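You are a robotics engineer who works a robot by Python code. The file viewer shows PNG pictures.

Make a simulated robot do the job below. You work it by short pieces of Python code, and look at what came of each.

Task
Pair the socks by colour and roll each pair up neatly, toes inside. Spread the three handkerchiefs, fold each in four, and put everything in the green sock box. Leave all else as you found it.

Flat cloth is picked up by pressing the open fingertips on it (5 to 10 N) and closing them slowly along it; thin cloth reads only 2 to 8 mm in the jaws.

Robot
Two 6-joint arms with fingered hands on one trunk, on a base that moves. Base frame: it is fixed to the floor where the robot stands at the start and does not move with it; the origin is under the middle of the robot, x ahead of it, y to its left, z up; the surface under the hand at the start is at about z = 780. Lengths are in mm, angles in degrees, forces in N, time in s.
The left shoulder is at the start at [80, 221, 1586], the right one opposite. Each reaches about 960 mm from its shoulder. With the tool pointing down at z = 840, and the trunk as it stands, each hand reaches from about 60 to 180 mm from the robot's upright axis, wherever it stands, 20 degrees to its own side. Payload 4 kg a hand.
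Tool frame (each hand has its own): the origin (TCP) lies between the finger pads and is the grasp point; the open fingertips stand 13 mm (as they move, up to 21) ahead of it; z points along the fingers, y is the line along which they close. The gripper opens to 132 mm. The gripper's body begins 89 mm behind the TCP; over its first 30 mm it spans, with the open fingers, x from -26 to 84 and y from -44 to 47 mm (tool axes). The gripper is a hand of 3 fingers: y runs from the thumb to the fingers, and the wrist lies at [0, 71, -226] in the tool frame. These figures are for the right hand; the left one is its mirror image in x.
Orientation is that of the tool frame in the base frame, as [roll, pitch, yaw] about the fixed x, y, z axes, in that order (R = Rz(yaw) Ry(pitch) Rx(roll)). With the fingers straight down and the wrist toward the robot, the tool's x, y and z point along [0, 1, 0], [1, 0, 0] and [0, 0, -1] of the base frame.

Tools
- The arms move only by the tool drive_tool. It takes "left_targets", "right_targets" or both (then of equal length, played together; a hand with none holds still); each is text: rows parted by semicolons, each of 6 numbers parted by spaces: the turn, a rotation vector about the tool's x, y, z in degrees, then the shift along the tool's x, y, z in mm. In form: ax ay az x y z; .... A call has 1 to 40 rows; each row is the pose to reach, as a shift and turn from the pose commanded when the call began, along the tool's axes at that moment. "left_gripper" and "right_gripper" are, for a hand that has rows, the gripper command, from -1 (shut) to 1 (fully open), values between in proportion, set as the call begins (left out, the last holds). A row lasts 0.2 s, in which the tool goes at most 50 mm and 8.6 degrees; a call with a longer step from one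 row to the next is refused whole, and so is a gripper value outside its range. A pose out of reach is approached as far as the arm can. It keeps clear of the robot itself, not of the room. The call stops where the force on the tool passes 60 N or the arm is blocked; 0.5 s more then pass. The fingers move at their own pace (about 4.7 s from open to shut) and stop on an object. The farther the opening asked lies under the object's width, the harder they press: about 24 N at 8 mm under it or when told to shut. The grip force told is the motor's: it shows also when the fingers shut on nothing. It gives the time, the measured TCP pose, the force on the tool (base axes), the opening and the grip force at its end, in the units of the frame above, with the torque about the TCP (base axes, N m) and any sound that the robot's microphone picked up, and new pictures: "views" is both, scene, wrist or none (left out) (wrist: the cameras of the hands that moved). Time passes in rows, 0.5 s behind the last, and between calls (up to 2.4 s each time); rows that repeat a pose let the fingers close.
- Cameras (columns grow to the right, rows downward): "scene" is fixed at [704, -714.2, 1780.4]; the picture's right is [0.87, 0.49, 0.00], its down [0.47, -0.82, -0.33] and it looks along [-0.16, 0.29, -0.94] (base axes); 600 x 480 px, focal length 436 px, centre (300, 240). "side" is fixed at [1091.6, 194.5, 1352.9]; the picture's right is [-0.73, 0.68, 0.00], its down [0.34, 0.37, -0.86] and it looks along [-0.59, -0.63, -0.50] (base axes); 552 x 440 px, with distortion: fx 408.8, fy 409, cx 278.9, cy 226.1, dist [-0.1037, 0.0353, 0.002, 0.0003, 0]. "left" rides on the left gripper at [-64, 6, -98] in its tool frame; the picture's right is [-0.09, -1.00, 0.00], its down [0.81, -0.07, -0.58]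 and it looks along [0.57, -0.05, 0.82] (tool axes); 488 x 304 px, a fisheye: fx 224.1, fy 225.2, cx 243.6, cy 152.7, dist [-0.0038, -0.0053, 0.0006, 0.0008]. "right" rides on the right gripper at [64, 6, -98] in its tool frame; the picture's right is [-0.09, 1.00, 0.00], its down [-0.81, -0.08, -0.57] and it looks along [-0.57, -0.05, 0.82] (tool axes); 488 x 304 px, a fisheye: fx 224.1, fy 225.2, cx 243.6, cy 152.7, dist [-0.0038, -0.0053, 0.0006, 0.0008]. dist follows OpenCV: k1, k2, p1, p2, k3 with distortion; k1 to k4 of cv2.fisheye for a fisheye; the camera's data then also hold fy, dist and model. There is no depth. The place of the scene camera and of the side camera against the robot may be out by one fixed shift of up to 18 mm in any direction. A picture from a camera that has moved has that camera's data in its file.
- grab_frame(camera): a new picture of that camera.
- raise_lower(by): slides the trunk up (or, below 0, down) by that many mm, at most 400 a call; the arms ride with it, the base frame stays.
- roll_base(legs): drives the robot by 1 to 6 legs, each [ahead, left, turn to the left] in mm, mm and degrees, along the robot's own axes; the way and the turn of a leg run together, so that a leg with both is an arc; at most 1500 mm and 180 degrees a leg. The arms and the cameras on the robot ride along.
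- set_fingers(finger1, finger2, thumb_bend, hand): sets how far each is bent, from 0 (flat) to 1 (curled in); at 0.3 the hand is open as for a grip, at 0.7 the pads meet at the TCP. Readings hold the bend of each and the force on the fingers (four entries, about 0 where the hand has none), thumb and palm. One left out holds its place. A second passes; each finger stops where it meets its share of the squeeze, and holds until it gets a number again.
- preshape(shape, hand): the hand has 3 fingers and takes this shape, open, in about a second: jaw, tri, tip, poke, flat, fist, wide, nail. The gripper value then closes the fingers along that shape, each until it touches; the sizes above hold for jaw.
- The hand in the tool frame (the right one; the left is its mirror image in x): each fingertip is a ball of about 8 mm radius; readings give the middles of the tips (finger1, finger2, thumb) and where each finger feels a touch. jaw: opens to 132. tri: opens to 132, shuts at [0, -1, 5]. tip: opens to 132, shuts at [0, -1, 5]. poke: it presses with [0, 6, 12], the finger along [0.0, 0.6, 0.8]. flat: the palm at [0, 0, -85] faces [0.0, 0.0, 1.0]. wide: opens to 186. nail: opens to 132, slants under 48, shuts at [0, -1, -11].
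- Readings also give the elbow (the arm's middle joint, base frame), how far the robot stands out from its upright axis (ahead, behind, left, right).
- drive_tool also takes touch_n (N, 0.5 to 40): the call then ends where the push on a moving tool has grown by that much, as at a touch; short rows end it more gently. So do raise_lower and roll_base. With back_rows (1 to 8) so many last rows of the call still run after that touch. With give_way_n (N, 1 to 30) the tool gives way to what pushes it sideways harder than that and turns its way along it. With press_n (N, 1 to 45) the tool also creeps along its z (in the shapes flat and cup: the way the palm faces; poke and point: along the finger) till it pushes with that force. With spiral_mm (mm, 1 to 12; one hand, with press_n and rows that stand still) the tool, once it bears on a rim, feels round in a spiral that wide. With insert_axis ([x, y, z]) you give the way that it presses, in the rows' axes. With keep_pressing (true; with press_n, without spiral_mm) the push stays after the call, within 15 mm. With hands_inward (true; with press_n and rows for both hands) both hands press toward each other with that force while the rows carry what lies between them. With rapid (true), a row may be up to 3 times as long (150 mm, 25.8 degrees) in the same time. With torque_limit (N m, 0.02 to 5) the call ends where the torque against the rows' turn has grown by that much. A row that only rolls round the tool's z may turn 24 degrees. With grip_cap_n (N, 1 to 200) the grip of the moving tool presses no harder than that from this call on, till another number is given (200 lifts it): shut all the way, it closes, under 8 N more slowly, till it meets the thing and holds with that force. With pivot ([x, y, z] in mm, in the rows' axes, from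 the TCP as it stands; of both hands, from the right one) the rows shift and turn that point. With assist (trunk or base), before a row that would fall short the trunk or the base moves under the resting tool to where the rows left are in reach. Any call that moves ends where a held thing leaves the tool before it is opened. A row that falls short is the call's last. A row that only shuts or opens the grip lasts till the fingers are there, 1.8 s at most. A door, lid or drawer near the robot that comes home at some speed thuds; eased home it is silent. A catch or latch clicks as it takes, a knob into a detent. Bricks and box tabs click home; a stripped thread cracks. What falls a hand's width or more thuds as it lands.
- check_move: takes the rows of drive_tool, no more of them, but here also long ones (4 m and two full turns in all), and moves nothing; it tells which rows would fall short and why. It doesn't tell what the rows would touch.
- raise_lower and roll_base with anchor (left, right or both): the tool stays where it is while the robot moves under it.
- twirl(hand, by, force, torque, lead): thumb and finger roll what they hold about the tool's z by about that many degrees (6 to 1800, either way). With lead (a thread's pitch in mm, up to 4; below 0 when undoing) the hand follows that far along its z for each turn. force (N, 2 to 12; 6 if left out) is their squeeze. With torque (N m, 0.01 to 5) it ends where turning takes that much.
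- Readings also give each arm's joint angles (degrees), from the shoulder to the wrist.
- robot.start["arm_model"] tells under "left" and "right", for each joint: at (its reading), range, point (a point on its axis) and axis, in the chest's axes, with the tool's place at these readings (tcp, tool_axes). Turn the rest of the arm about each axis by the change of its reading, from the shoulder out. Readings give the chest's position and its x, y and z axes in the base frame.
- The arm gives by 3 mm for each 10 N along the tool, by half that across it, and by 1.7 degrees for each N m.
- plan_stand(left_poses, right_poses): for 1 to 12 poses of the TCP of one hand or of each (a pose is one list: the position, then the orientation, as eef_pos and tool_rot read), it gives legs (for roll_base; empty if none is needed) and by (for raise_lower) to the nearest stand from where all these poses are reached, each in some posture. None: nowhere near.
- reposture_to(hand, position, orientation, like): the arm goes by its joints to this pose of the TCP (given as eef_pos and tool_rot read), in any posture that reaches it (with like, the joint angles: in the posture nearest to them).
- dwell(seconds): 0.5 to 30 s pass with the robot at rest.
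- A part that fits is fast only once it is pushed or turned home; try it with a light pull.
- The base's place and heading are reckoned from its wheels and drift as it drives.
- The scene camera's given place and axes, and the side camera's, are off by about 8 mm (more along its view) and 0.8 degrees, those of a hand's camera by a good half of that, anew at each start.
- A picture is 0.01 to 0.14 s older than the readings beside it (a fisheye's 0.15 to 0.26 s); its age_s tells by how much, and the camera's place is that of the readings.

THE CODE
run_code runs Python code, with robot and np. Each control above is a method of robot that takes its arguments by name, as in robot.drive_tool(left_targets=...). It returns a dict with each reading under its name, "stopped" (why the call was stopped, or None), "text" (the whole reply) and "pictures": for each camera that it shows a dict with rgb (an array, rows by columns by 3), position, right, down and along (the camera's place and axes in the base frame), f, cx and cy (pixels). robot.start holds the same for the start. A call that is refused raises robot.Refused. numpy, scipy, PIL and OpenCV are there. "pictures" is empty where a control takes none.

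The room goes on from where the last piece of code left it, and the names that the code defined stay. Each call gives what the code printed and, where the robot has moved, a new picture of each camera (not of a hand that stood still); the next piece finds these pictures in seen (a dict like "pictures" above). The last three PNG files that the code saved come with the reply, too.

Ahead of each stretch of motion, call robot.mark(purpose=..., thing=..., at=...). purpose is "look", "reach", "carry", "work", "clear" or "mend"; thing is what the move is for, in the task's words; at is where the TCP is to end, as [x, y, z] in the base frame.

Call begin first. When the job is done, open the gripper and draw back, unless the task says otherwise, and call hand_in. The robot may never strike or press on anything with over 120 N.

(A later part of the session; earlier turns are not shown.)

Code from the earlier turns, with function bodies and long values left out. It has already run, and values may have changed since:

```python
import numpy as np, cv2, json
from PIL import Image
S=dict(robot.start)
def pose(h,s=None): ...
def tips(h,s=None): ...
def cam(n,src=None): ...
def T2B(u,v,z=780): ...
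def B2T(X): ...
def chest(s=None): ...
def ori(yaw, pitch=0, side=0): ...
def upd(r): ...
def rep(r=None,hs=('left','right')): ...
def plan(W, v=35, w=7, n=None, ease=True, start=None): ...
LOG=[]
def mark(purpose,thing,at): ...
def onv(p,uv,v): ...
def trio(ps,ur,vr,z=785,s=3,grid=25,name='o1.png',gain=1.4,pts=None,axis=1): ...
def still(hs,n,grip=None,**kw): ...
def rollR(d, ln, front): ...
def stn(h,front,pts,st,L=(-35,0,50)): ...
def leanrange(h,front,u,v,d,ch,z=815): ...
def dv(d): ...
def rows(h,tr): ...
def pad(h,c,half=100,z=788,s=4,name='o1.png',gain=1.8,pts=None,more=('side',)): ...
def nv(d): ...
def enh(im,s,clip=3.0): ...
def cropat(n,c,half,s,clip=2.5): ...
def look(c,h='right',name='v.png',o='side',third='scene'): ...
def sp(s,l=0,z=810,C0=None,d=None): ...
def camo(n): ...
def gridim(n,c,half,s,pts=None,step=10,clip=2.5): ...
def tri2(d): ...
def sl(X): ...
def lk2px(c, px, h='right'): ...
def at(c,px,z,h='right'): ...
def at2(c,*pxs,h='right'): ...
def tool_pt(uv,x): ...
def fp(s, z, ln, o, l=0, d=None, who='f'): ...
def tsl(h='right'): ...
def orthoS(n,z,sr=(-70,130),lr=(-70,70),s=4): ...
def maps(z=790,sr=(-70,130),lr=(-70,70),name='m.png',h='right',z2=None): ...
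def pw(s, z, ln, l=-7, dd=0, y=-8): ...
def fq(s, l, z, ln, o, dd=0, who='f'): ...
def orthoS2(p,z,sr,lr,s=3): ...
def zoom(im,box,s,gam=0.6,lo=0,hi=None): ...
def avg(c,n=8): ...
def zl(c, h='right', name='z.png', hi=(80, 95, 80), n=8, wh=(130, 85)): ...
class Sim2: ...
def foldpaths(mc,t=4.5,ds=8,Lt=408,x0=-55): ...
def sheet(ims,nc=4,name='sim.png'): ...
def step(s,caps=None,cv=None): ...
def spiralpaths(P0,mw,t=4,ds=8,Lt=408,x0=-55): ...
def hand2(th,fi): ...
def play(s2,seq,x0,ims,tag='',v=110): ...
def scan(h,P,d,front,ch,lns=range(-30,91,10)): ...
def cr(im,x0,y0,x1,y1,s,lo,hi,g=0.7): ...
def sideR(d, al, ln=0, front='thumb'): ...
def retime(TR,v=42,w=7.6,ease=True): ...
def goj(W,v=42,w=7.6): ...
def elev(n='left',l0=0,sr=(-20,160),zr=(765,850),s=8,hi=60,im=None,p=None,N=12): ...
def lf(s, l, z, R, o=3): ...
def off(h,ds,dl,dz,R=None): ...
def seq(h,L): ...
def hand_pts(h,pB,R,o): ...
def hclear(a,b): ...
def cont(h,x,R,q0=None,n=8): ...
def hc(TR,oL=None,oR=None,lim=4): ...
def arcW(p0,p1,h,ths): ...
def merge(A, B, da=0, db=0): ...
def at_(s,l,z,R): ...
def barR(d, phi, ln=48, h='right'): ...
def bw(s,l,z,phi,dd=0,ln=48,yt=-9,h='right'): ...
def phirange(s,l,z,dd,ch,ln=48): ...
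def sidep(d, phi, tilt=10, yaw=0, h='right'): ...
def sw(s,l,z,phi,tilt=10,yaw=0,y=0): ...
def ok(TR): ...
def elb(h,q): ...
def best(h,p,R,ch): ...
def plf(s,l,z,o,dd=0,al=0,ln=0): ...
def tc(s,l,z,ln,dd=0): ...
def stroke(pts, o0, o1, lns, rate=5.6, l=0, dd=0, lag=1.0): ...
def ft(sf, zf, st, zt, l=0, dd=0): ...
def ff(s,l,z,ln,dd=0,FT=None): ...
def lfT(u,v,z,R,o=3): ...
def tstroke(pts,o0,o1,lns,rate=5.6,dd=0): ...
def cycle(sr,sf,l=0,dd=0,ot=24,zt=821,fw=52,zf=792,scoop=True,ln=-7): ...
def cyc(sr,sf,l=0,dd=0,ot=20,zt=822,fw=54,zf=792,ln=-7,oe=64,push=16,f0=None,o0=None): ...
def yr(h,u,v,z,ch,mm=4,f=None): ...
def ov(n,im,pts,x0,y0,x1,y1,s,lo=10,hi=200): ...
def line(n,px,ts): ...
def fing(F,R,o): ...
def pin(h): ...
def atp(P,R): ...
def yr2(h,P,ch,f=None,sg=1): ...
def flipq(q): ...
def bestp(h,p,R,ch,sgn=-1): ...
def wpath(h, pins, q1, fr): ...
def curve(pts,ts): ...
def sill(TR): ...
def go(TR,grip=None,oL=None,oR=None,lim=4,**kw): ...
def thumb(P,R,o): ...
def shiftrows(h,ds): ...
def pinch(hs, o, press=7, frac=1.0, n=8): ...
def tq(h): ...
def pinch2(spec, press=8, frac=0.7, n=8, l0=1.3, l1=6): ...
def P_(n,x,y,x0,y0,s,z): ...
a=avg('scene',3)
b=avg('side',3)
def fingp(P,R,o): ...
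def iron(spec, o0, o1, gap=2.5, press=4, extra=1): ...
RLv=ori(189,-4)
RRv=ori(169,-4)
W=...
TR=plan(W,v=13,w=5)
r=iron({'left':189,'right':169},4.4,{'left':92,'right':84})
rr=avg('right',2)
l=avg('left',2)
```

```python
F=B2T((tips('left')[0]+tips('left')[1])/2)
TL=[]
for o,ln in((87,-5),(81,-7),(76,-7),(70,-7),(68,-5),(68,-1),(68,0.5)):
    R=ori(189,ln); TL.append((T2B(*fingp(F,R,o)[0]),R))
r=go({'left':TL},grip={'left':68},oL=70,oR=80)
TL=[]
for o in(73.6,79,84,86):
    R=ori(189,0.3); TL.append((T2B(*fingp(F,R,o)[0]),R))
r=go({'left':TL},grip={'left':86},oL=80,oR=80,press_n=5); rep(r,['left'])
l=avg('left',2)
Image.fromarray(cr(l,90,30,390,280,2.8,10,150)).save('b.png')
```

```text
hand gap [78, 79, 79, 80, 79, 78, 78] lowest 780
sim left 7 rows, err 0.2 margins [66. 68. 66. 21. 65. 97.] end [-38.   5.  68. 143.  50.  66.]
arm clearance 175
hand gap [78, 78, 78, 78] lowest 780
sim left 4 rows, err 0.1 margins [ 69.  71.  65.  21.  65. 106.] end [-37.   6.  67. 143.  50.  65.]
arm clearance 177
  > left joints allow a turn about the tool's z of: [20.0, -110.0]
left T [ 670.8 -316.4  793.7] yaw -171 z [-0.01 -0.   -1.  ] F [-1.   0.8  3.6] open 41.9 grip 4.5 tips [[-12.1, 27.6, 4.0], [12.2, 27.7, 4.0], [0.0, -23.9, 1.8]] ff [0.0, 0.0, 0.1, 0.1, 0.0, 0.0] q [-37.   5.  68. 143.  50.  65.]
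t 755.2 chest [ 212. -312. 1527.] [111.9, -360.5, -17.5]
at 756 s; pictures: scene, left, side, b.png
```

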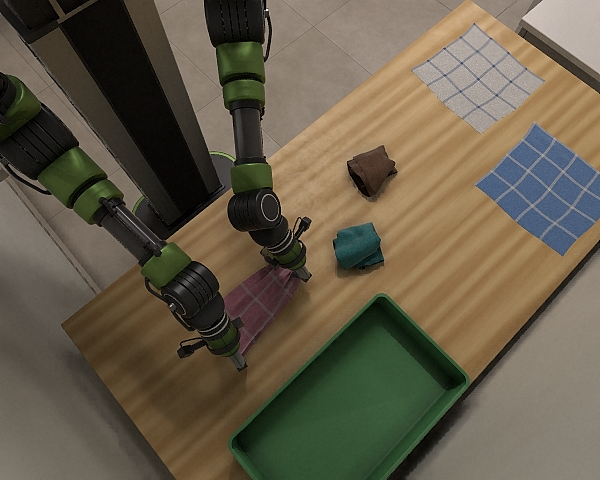

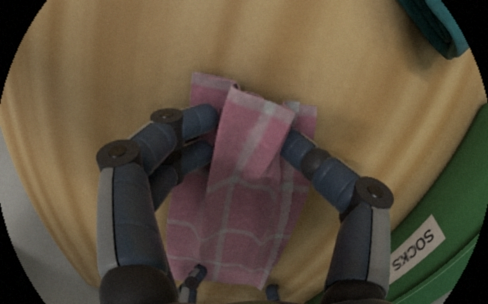

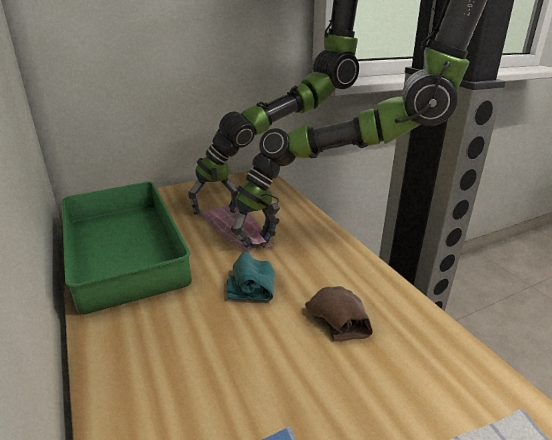

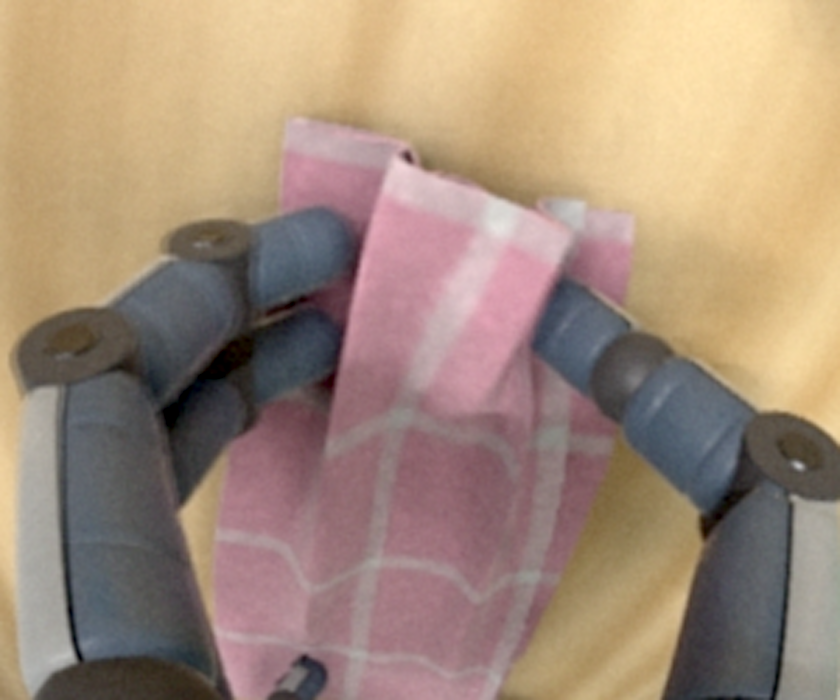

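```python
print([x for x in LOG[-2].split('\n') if 'left_opening' in x or 'left_finger_force' in x or '>' in x])
mark('mend','pink handkerchief',(672,-316,795))
p,R=pose('left')
TL=[(p+T2B(0.5*i,0.08*i,0),R) for i in range(1,10)]
r=go({'left':TL},grip={'left':92},oL=80,oR=80,press_n=4); rep(r,['left'])
l=avg('left',2)
Image.fromarray(cr(l,90,30,390,280,2.8,10,150)).save('b.png')
```

```text
['left_opening: 67.7', 'left_finger_force: 0.1']
hand gap [79, 79, 79, 79, 79, 79, 79, 79, 79] lowest 779
sim left 9 rows, err 0.0 margins [ 70.  72.  64.  21.  66. 107.] end [-36.   6.  66. 143.  49.  65.]
arm clearance 178
  > left joints allow a turn about the tool's z of: [20.0, -110.0]
left T [ 674.7 -315.9  794.4] yaw -171 z [-0.01 -0.   -1.  ] F [-1.8  1.   5.2] open 53.8 grip 1.2 tips [[-11.8, 34.4, 4.6], [12.2, 34.8, 4.8], [0.5, -34.8, 3.8]] ff [0.0, 0.0, 0.1, 0.1, 0.1, 0.0] q [-36.   6.  67. 143.  49.  65.]
t 758.2 chest [ 212. -312. 1527.] [112.0, -360.5, -17.5]
at 758 s; pictures: scene, left, side, b.png
```

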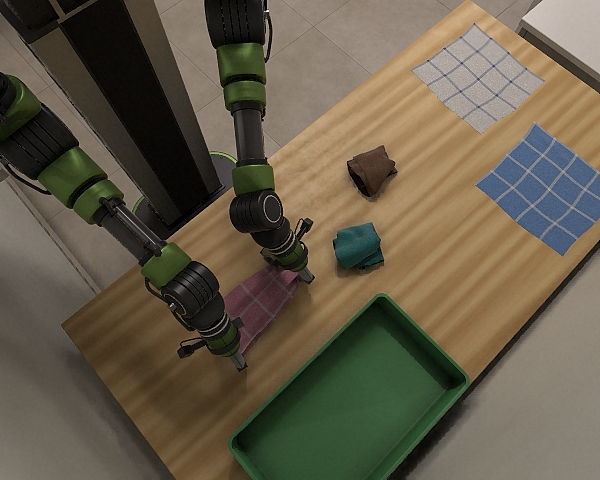

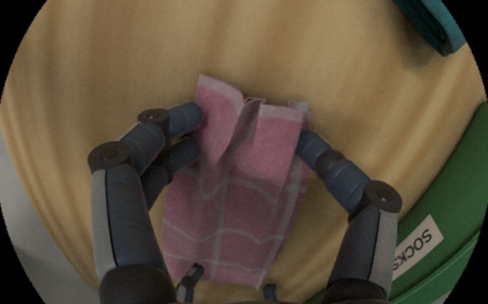

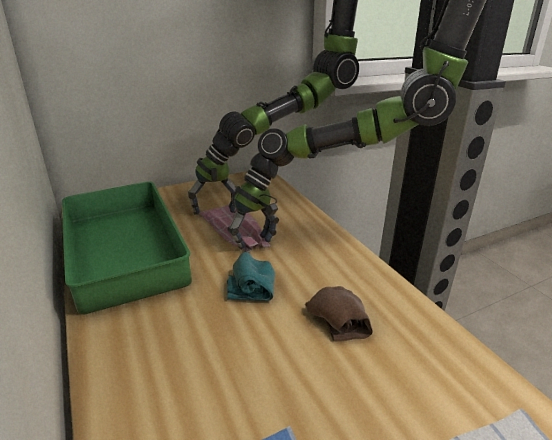

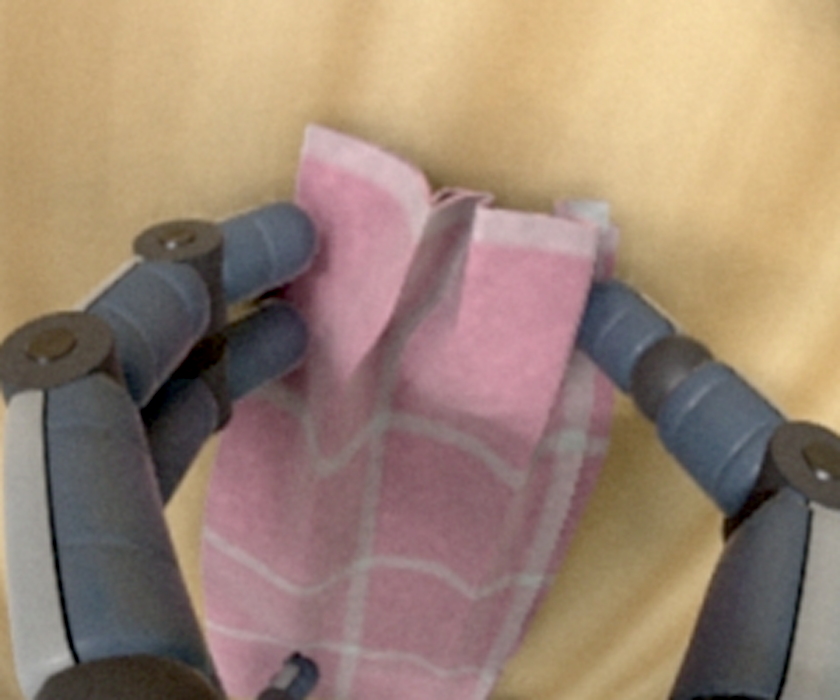

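```python
r=upd(robot.dwell(seconds=1.0)); rep(r,['left','right'])
l=avg('left',2)
Image.fromarray(cr(l,90,30,390,280,2.8,10,150)).save('b.png')
```

```text
left T [ 675.  -316.   794.4] yaw -171 z [-0.01 -0.   -1.  ] F [-1.7  0.9  4.8] open 54.5 grip 0.8 tips [[-11.8, 34.4, 4.6], [12.2, 34.8, 4.8], [-0.1, -35.9, 4.3]] ff [0.0, 0.0, 0.0, 0.0, 0.0, 0.0] q [-36.   6.  67. 143.  49.  64.]
right T [ 710.7 -517.5  795.7] yaw 169 z [ 0.02 -0.01 -1.  ] F [-0.3 -0.4  4.1] open 84.2 grip 0.1 tips [[12.0, 49.9, 5.1], [-11.3, 49.5, 4.8], [-0.6, -50.8, 4.3]] ff [0.0, 0.0, 0.0, 0.0, 0.0, 0.1] q [  -6.   -1.   75.  -19.  -36. -152.]
t 759.3 chest [ 212. -312. 1527.] [112.0, -360.5, -17.5]
at 759 s; pictures: scene, side, b.png
```

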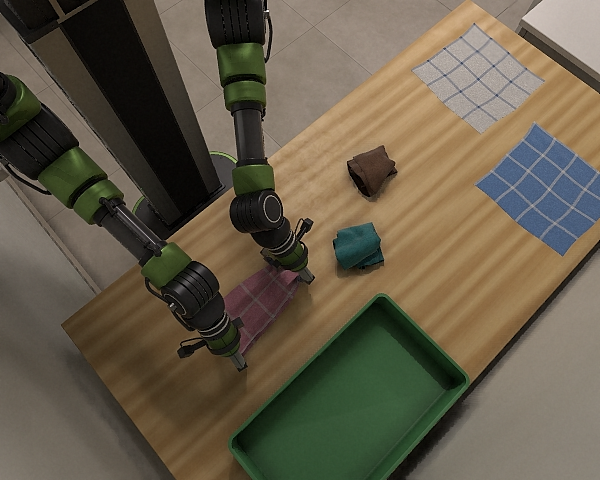

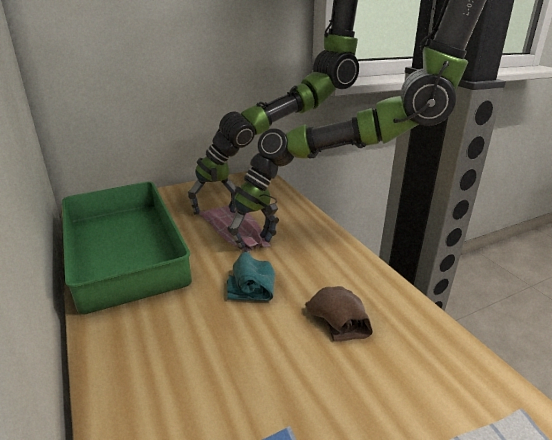

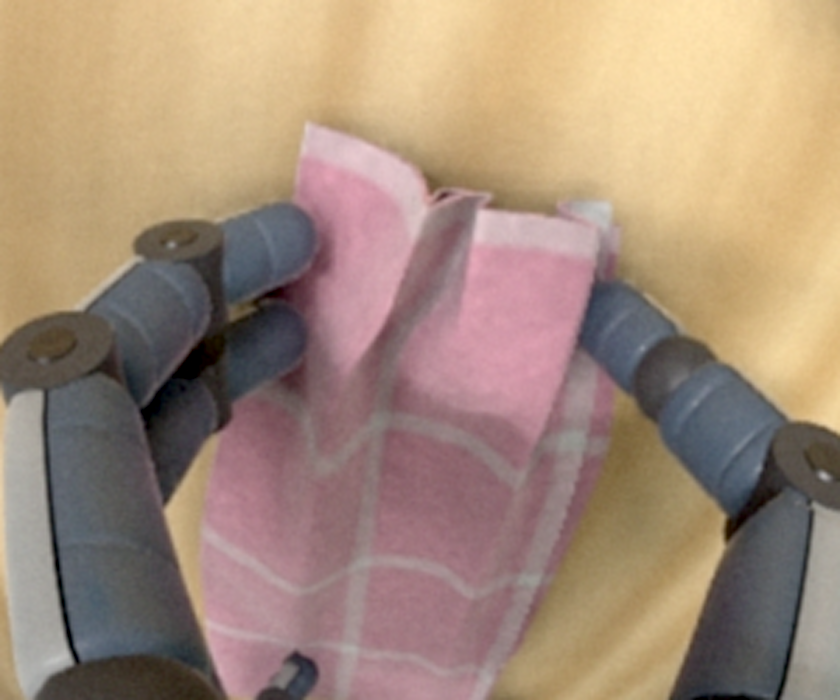

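```python
TR=plan({'left':[((676,-316,812),ori(189)),((684,-316,838),ori(189,2))]},n=7)
r=go(TR,grip={'left':70},oL=60,oR=80); rep(r,['left'])
l=avg('left',2); b=avg('side',3)
Image.fromarray(np.hstack([cr(l,100,10,400,260,2.8,10,150),cr(b,190,180,310,280,7,10,200)])).save('b.png')
trio([dict(cam('left'),rgb=l.astype('u1'))],(580,760),(-460,-270),z=786,s=4,grid=25,gain=1.6)
```

```text
hand gap [79, 79, 79, 79, 80, 81, 82] lowest 780
sim left 7 rows, err 0.2 margins [ 71.  71.  65.  15.  59. 108.] end [-35.   6.  75. 149.  56.  56.]
arm clearance 177
  > left joints allow a turn about the tool's z of: [20.0, -110.0]
left T [ 684.5 -315.9  836.2] yaw -171 z [-0.02  0.   -1.  ] F [-0.3  1.1 -0.4] open 69.6 grip 0.0 tips [[-12.0, 42.9, 5.1], [12.0, 42.7, 4.8], [0.0, -44.0, 3.5]] ff [0.0, 0.0, 0.1, 0.0, 0.1, 0.0] q [-35.   5.  76. 148.  56.  57.]
t 761.2 chest [ 213. -312. 1527.] [112.0, -360.5, -17.5]
at 761 s; pictures: scene, left, side, b.png, o1.png
```

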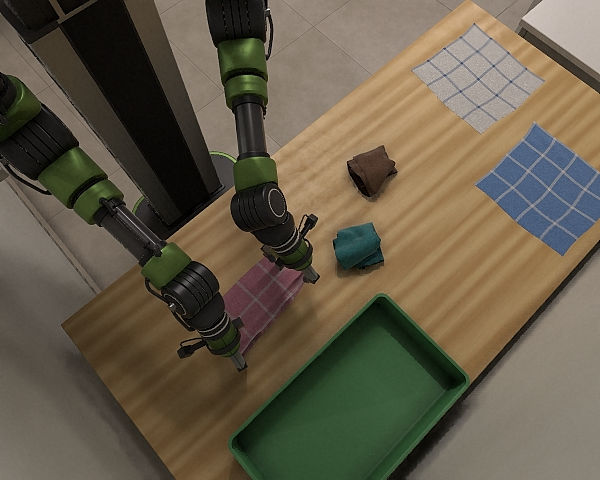

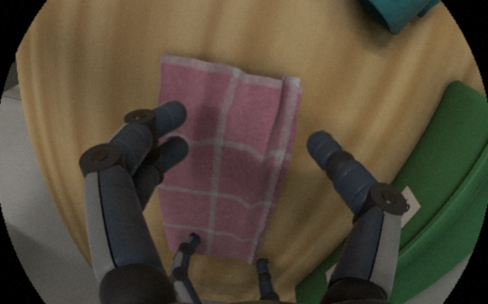

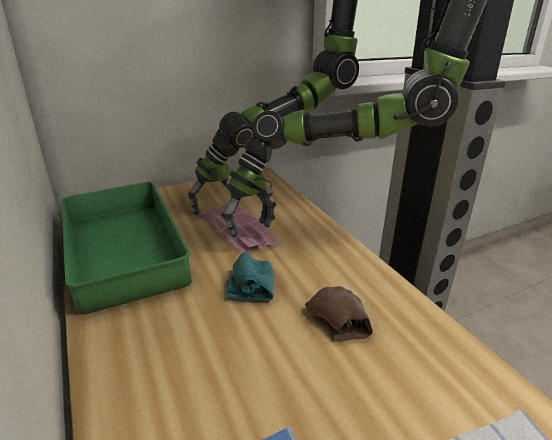

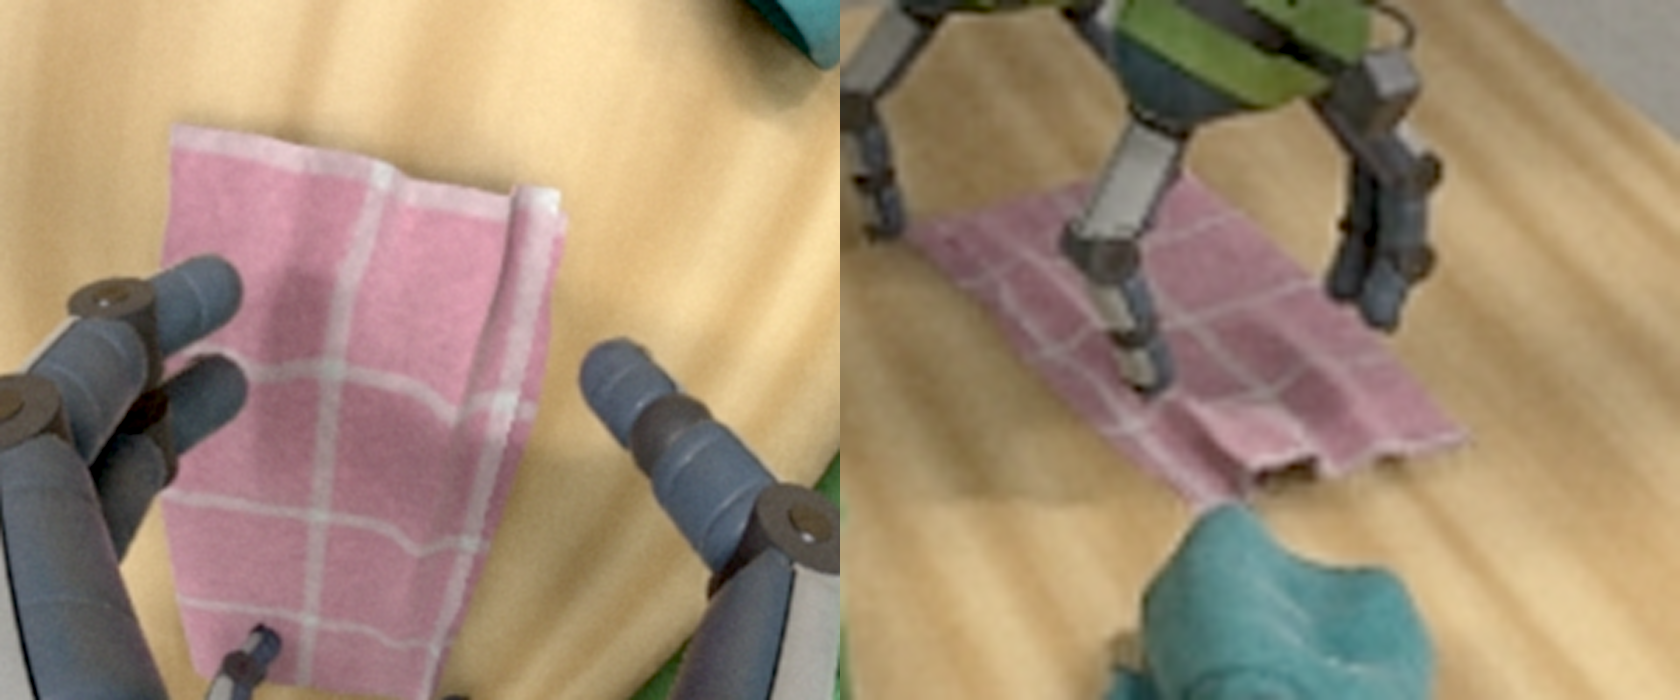

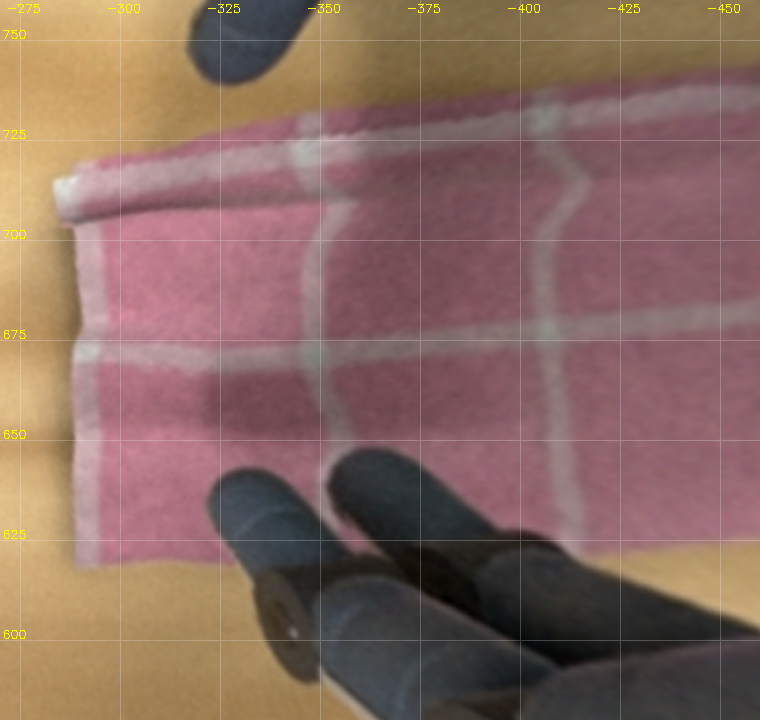

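```python
def ironb(spec,o0,o1,gap=2.2,press=4,extra=1):
    # thumb stays and presses, fingers sweep out 'gap' mm over the cloth
    TR={}; n=int(np.ceil((max(o1.values())-o0)/5.6))+extra
    for h,yw in spec.items():
        F=B2T(tips(h)[2]); TR[h]=[]
        for i in range(n):
            o=min(o1[h],o0+5.6*(i+1)); R=ori(yw,np.degrees(np.arctan2(gap+0.8,o+16))); TR[h].append((T2B(*thumb(F,R,o)[0]),R))
    return go(TR,grip=o1,oL=40,oR=40,press_n=press)
RLv=ori(190,9)
TR=plan({'left':[thumb((720,-311,822),ori(190,5),35),thumb((714,-311,806),RLv,8),thumb((714,-311,791),RLv,6)]},n=13)
r=go(TR,grip={'left':6},oL=20,oR=80)
r=still(['left'],2,press_n=3); rep(r,['left'])
r=ironb({'left':190},S['left_opening'],{'left':98},press=3); rep(r,['left'])
l=avg('left',2); b=avg('side',3)
Image.fromarray(np.hstack([cr(l,90,30,390,280,2.8,10,150),cr(b,190,180,310,280,7,10,200)])).save('b.png')
```

```text
hand gap [81, 81, 81, 82, 83, 84, 85, 87, 88, 87, 87, 87, 87] lowest 779
sim left 13 rows, err 0.1 margins [ 72.  72.  56.   9.  59. 115.] end [-31.  14.  58. 154.  51.  54.]
arm clearance 178
  > left joints allow a turn about the tool's z of: [10.0, -60.0]
left T [ 703.7 -312.5  797.1] yaw -170 z [-0.16 -0.02 -0.99] F [0.4 1.1 2.1] open 5.6 grip 0.0 tips [[-12.5, 10.6, 5.8], [11.8, 11.5, 5.3], [-0.4, -11.2, 4.1]] ff [0.0, 0.0, 0.1, 0.1, 0.1, 0.0] q [-31.  14.  59. 154.  51.  54.]
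t 764.8 chest [ 213. -312. 1527.] [112.0, -360.5, -17.5]
hand gap [83, 82, 80, 79, 79, 78, 77, 77, 77, 77, 77, 77, 77, 77, 77, 77, 77, 77] lowest 779
sim left 18 rows, err 0.1 margins [ 69.  71.  58.  13.  63. 106.] end [-38.   5.  69. 144.  52.  66.]
arm clearance 174
  > left joints allow a turn about the tool's z of: [20.0, -100.0]
left T [ 658.  -320.2  795.1] yaw -170 z [-0.03 -0.01 -1.  ] F [0.9 1.  2.2] open 97.4 grip 0.0 tips [[-12.4, 56.8, 5.1], [11.6, 57.2, 4.3], [0.3, -58.9, 3.8]] ff [0.0, 0.1, 0.0, 0.1, 0.0, 0.1] q [-38.   4.  69. 144.  52.  66.]
t 768.6 chest [ 213. -312. 1527.] [112.0, -360.5, -17.5]
at 769 s; pictures: scene, left, side, b.png
```

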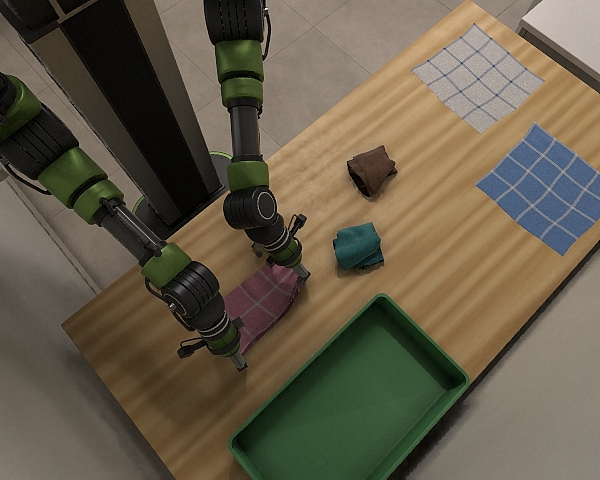

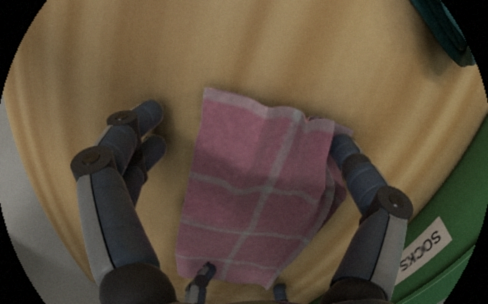

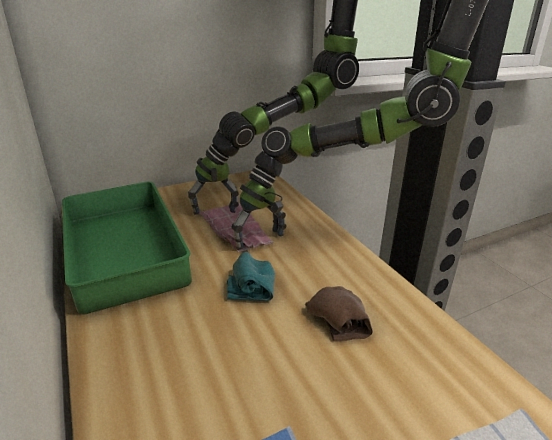

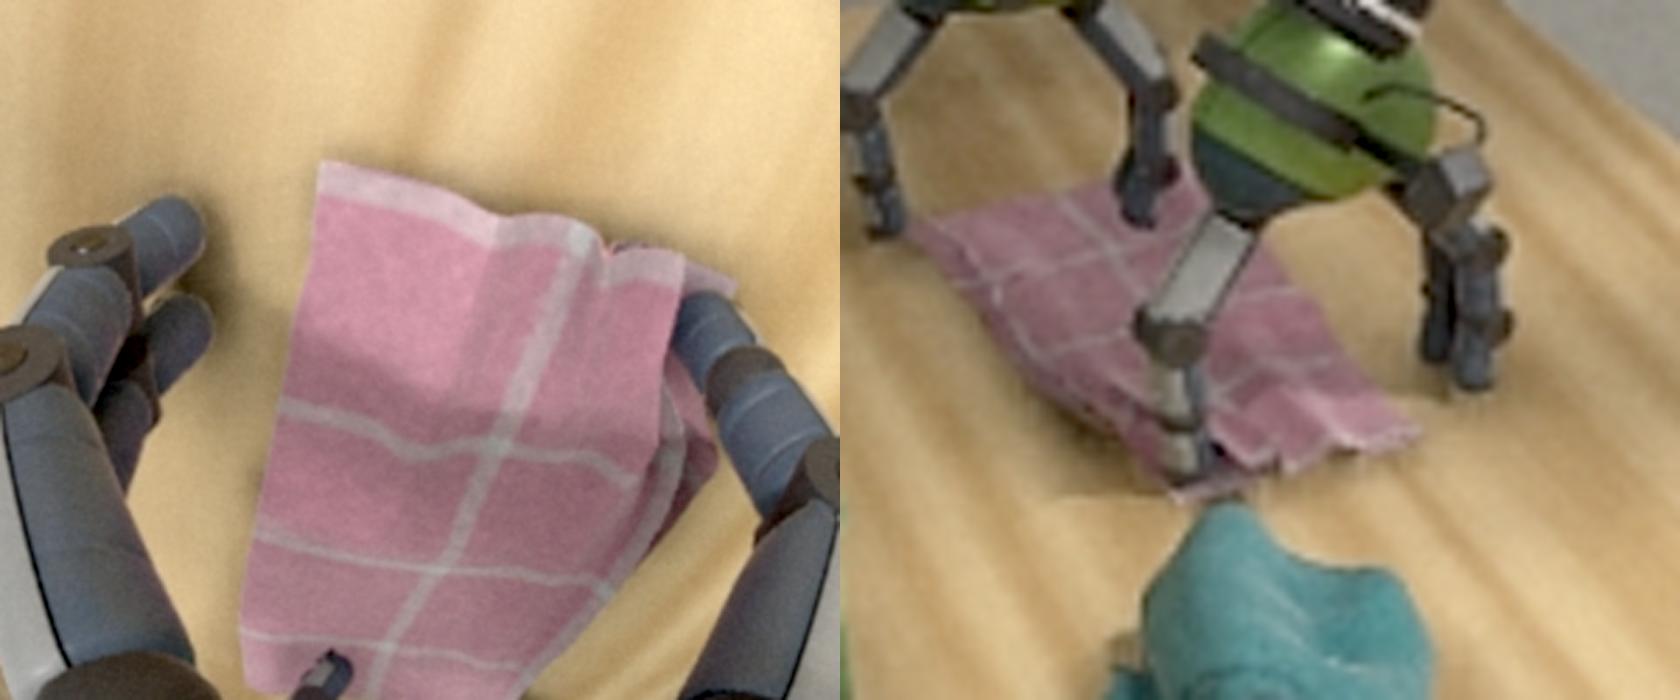

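```python
TR=plan({'left':[((662,-319,812),ori(190,1)),((674,-316,836),ori(190,0))]},n=6)
r=go(TR,grip={'left':76},oL=80,oR=80); rep(r,['left'])
l=avg('left',2); b=avg('side',3); rr=avg('right',2)
Image.fromarray(np.hstack([cr(l,110,10,410,260,2.8,10,150),cr(b,190,180,310,280,7,10,200)])).save('b.png')
trio([dict(cam('left'),rgb=l.astype('u1'))],(580,760),(-460,-270),z=786,s=4,grid=25,gain=1.6)
```

```text
hand gap [77, 77, 77, 78, 79, 80] lowest 780
sim left 6 rows, err 0.2 margins [ 69.  70.  68.  19.  59. 107.] end [-37.   4.  77. 145.  56.  61.]
arm clearance 175
  > left joints allow a turn about the tool's z of: [20.0, -110.0]
left T [ 673.2 -316.1  834.6] yaw -170 z [-0. -0. -1.] F [-0.6  0.5 -0.5] open 75.2 grip 0.1 tips [[-12.4, 45.4, 5.7], [12.1, 45.9, 5.3], [0.0, -46.9, 4.1]] ff [0.1, 0.0, 0.0, 0.0, 0.0, 0.0] q [-37.   3.  77. 145.  56.  61.]
t 770.2 chest [ 213. -312. 1527.] [112.0, -360.5, -17.5]
at 770 s; pictures: scene, left, side, b.png, o1.png
```

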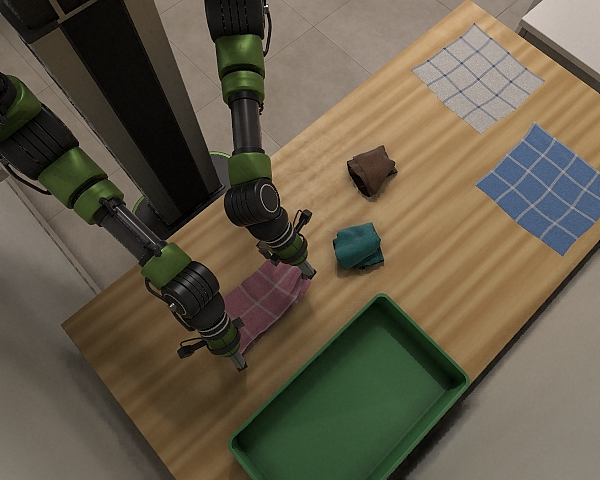

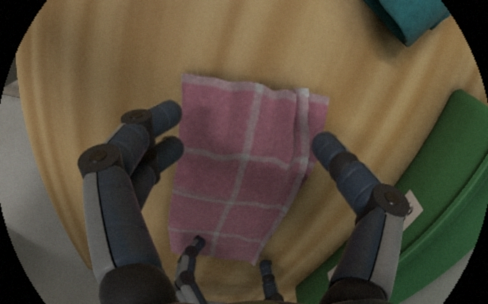

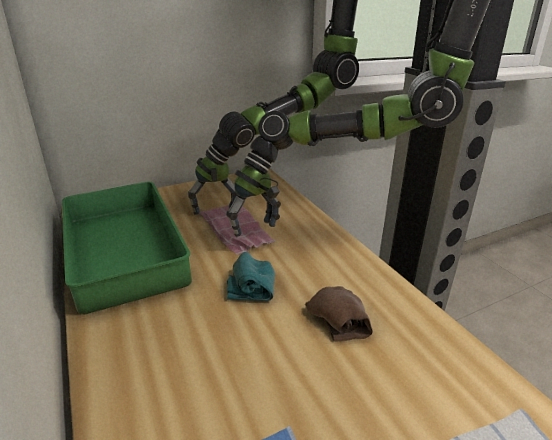

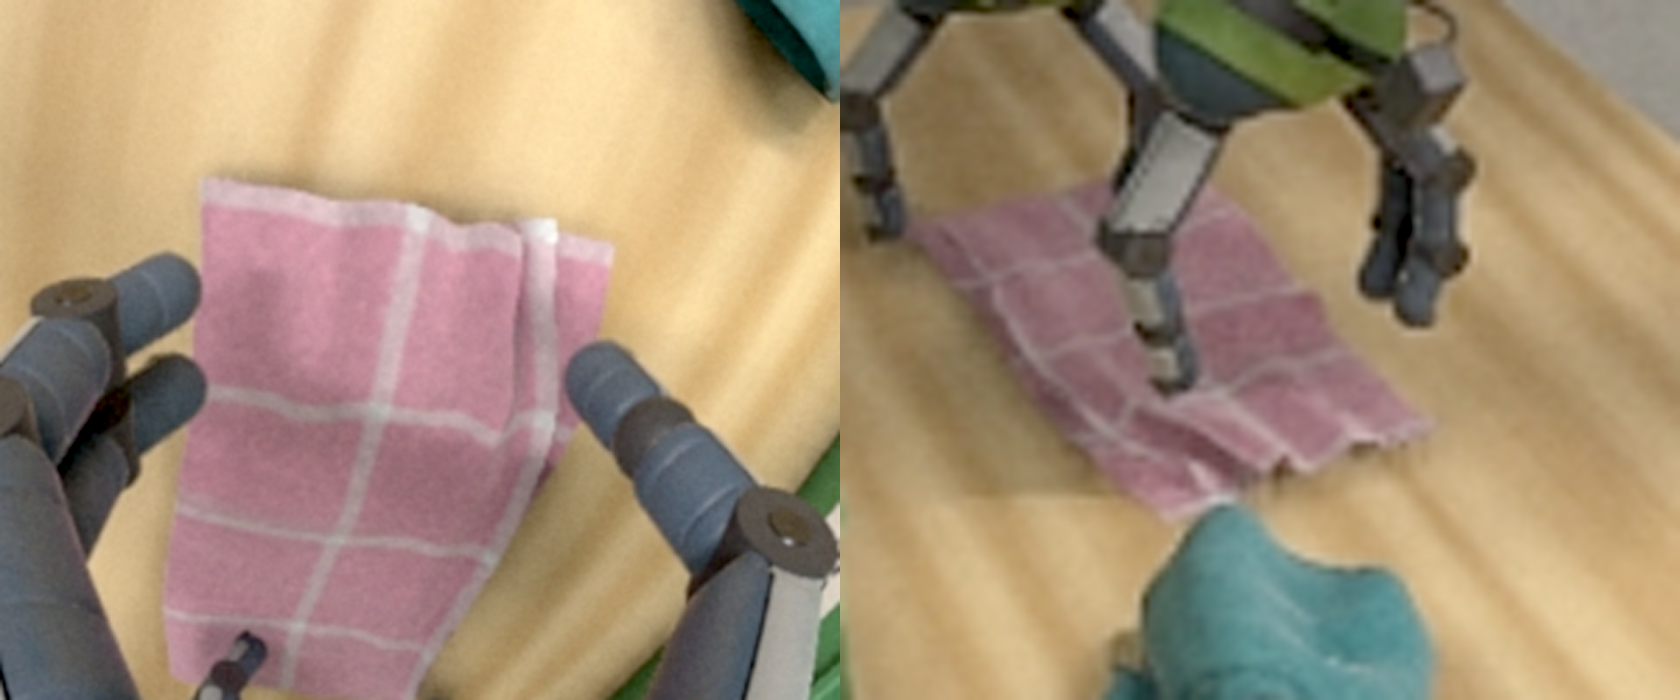

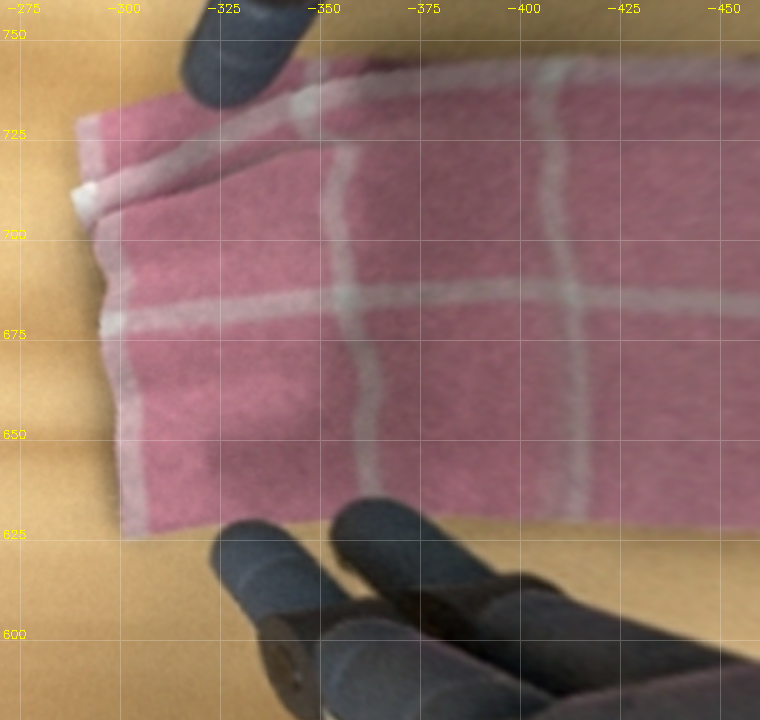

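```python
ch=chest(); print(bestp('left',T2B(640,-30,940),ori(208),ch,1))
R2=ori(95,-0.5)
W={'left':[((672,-290,865),ori(192)),((660,-160,925),ori(200)),((640,-30,940),ori(208)),((640,-30,940.1),ori(208))],
   'right':[((710,-517,825),ori(167)),((700,-470,865),ori(145)),((684,-360,860),ori(112)),((680,-306,822),R2)]}
TR=plan(W,v=30,w=6.5)
mark('reach','pink handkerchief',(680,-306,795))
r=go(TR,grip={'left':30,'right':25},oL=60,oR=60); rep(r,['left','right'])
rr=avg('right',3); a=avg('scene',3)
trio([dict(cam('right'),rgb=rr.astype('u1')),dict(camo('scene'),rgb=a.astype('u1'))],(590,790),(-570,-260),z=785,s=2.7,grid=25,gain=1.6)
```

```text
(np.float64(0.3674470145796249), array([  5.80319653, -14.40694763, 112.66441402, 163.63255299,
        61.52408256,  25.62258677]))
sill gap 72
hand gap [86, 99, 113, 125, 135, 144, 152, 159, 166, 173, 176, 173, 163, 145, 131, 121, 117] lowest 791
sim left 17 rows, err 0.2 margins [ 71.  52.  34.   0.  50. 113.] end [  6. -14. 113. 164.  62.  26.]
sim right 17 rows, err 0.2 margins [ 69.  64.  47. 124.  20.  19.] end [-38.  22.  49. -33. -95. -53.]
arm clearance 185
  > left joints allow a turn about the tool's z of: [0.0, -90.0]
  > right joints allow a turn about the tool's z of: [240.0, -110.0]
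left T [640.1 -29.6 940.3] yaw -152 z [-0. -0. -1.] F [-0.4  0.5 -0.4] open 29.0 grip 0.0 tips [[-12.0, 23.5, 4.7], [11.7, 22.5, 5.7], [0.4, -23.5, 4.0]] ff [0.0, 0.0, 0.1, 0.1, 0.0, 0.1] q [  6. -15. 113. 164.  62.  26.]
right T [ 678.9 -305.7  820.4] yaw 95 z [ 0.01 -0.01 -1.  ] F [ 0.2  0.4 -0.3] open 24.8 grip 0.0 tips [[12.2, 19.9, 5.1], [-12.0, 20.3, 4.9], [0.1, -20.5, 3.3]] ff [0.1, 0.0, 0.0, 0.0, 0.0, 0.0] q [-38.  21.  50. -33. -95. -53.]
t 774.7 chest [ 213. -310. 1527.] [112.0, -360.5, -17.5]
at 775 s; pictures: scene, right, left, side, o1.png
```

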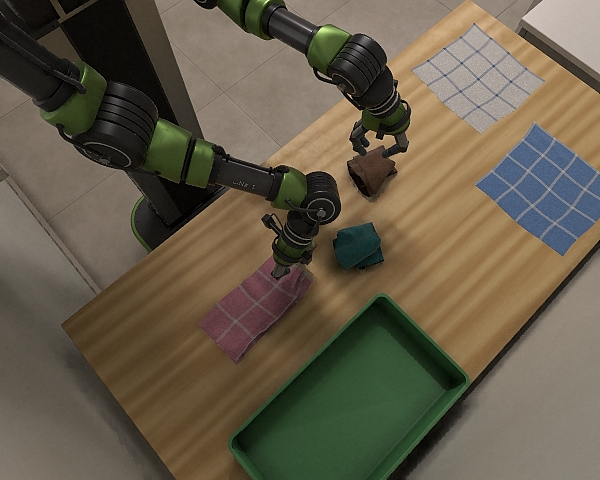

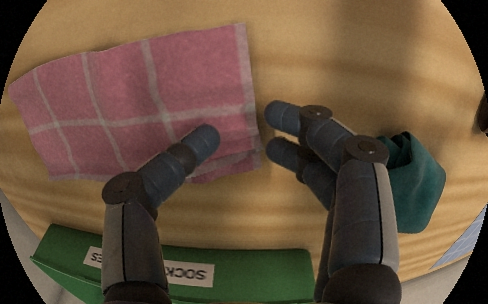

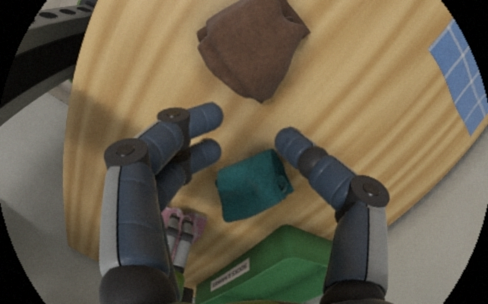

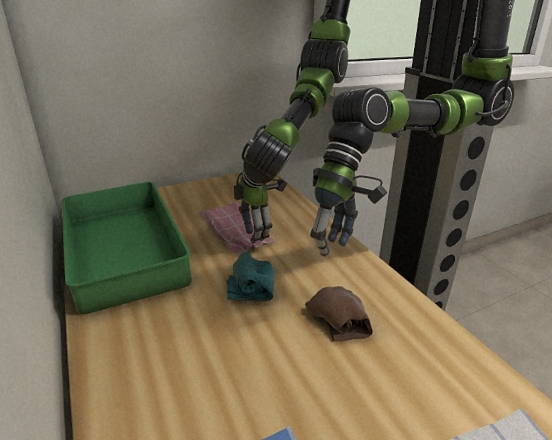

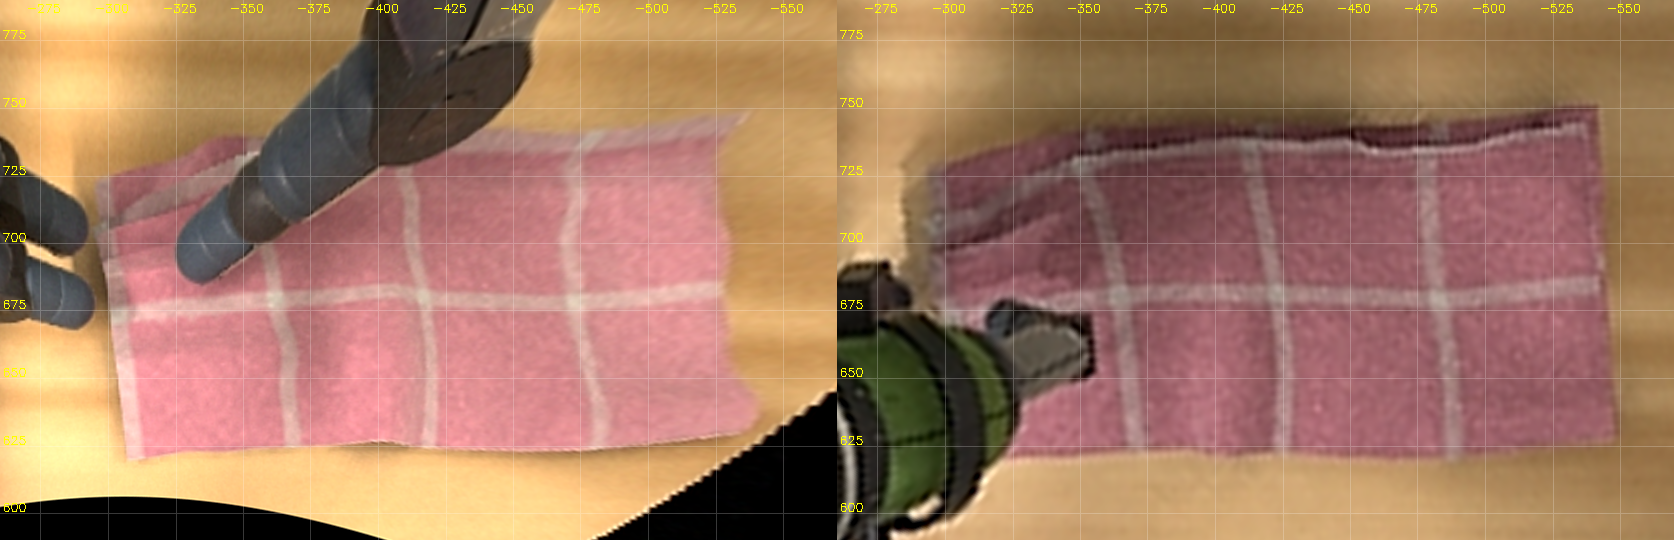

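```python
TR=plan({'right':[((677,-311,796.5),ori(96,-0.4))]},n=4)
r=go(TR,oL=30,oR=25)
r=pinch2({'right':(96,24.8)},frac=0.8,l0=-0.4,l1=4,n=7); rep(r,['right'])
rr=avg('right',3)
Image.fromarray(cr(rr,130,20,350,240,4,5,130)).save('b.png')
```

```text
hand gap [118, 122, 125, 127] lowest 782
sim right 4 rows, err 0.3 margins [ 69.  88.  40. 131.  21. 120.] end [-38.  23.  42. -33. -90. -51.]
arm clearance 209
sim right 3 rows, err 0.0 margins [ 69.  89.  40. 131.  25. 121.] end [-38.  23.  42. -33. -90. -51.]
arm clearance 214
{'right': ((array([ 0.308, -0.038,  0.05 ]), array([-2. , -0.3, 10.9])), [0.4, 1.0, 0.0, 0.0, 0.1, 0.0])}
sim right 7 rows, err 0.1 margins [ 70.  87.  39. 131.  26. 118.] end [-36.  21.  46. -32. -88. -54.]
arm clearance 217
  > right joints allow a turn about the tool's z of: [240.0, -100.0]
right T [ 679.  -324.2  794.4] yaw 96 z [-0.    0.04 -1.  ] F [0.4 1.7 7.5] open 0.0 grip 24.1 tips [[11.6, 3.7, 6.1], [-12.4, 4.4, 5.3], [0.3, -7.2, 3.3]] ff [0.0, 0.0, 0.0, 0.1, 0.0, 0.0] q [-36.  20.  47. -32. -89. -54.]
t 779.2 chest [ 213. -311. 1527.] [112.0, -360.5, -17.5]
at 779 s; pictures: scene, right, side, b.png
```

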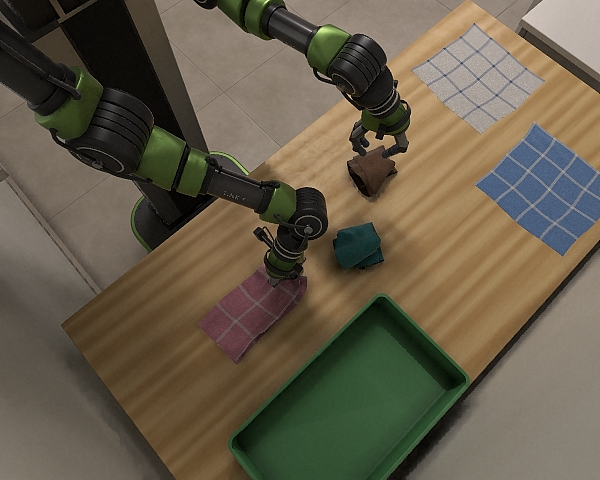

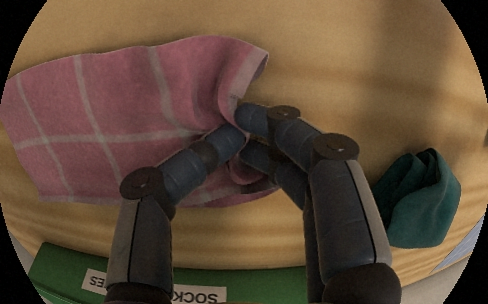

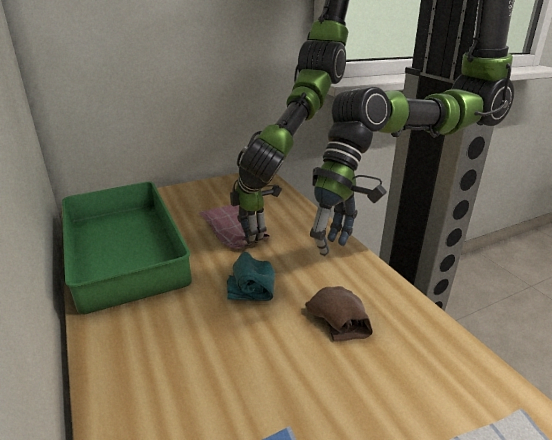

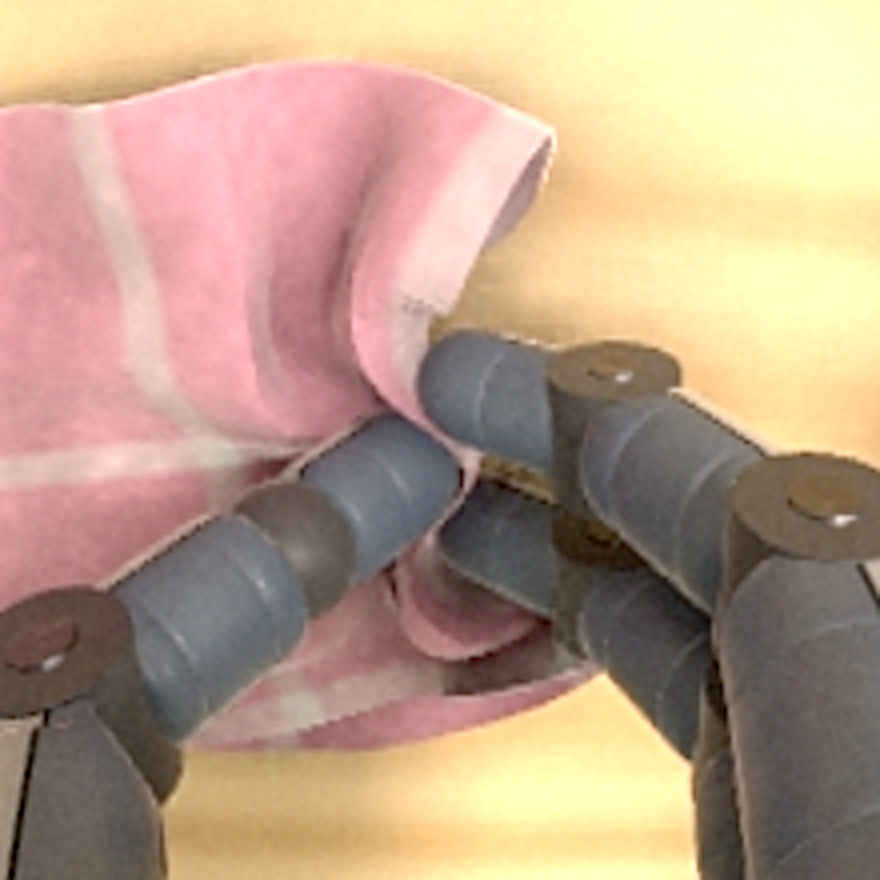

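```python
W={'right':[atp((679,-330,812),ori(96,5)),atp((680,-358,846),ori(96,12)),atp((683,-410,868),ori(95,22)),atp((686,-460,860),ori(94,33)),atp((688,-490,834),ori(93,42))]}
TR=plan(W,v=15,w=5)
mark('work','pink handkerchief',(689,-510,805))
r=go(TR,oL=30,oR=0); rep(r,['right'])
rr=avg('right',3); b=avg('side',3); a=avg('scene',3)
Image.fromarray(np.hstack([cr(rr,60,0,400,280,2.8,5,130),cr(b,175,150,295,262,7,10,200)])).save('b.png')
trio([dict(cam('right'),rgb=rr.astype('u1')),dict(camo('scene'),rgb=a.astype('u1'))],(590,790),(-600,-350),z=785,s=3.2,grid=25,gain=1.6)
```

```text
sill gap 96
hand gap [151, 156, 163, 175, 188, 204, 221, 240, 260, 281, 304, 329, 350, 365, 380, 394, 405, 412] lowest 785
sim right 18 rows, err 0.2 margins [ 72.  70.  48. 132.  22.  70.] end [   8.    7.   71.    2.  -79. -102.]
arm clearance 240
  > right joints allow a turn about the tool's z of: [90.0, -60.0]
right T [ 687.6 -492.6  833.3] yaw 93 z [-0.04  0.67 -0.74] F [ 0.2 -0.4 -1.1] open 0.0 grip 23.6 tips [[11.6, 3.7, 6.1], [-12.4, 4.4, 5.3], [0.3, -7.2, 3.3]] ff [0.0, 0.0, 0.0, 0.1, 0.0, 0.1] q [   8.    7.   71.    2.  -78. -102.]
t 783.8 chest [ 213. -312. 1527.] [112.0, -360.5, -17.5]
at 784 s; pictures: scene, right, side, b.png, o1.png
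```

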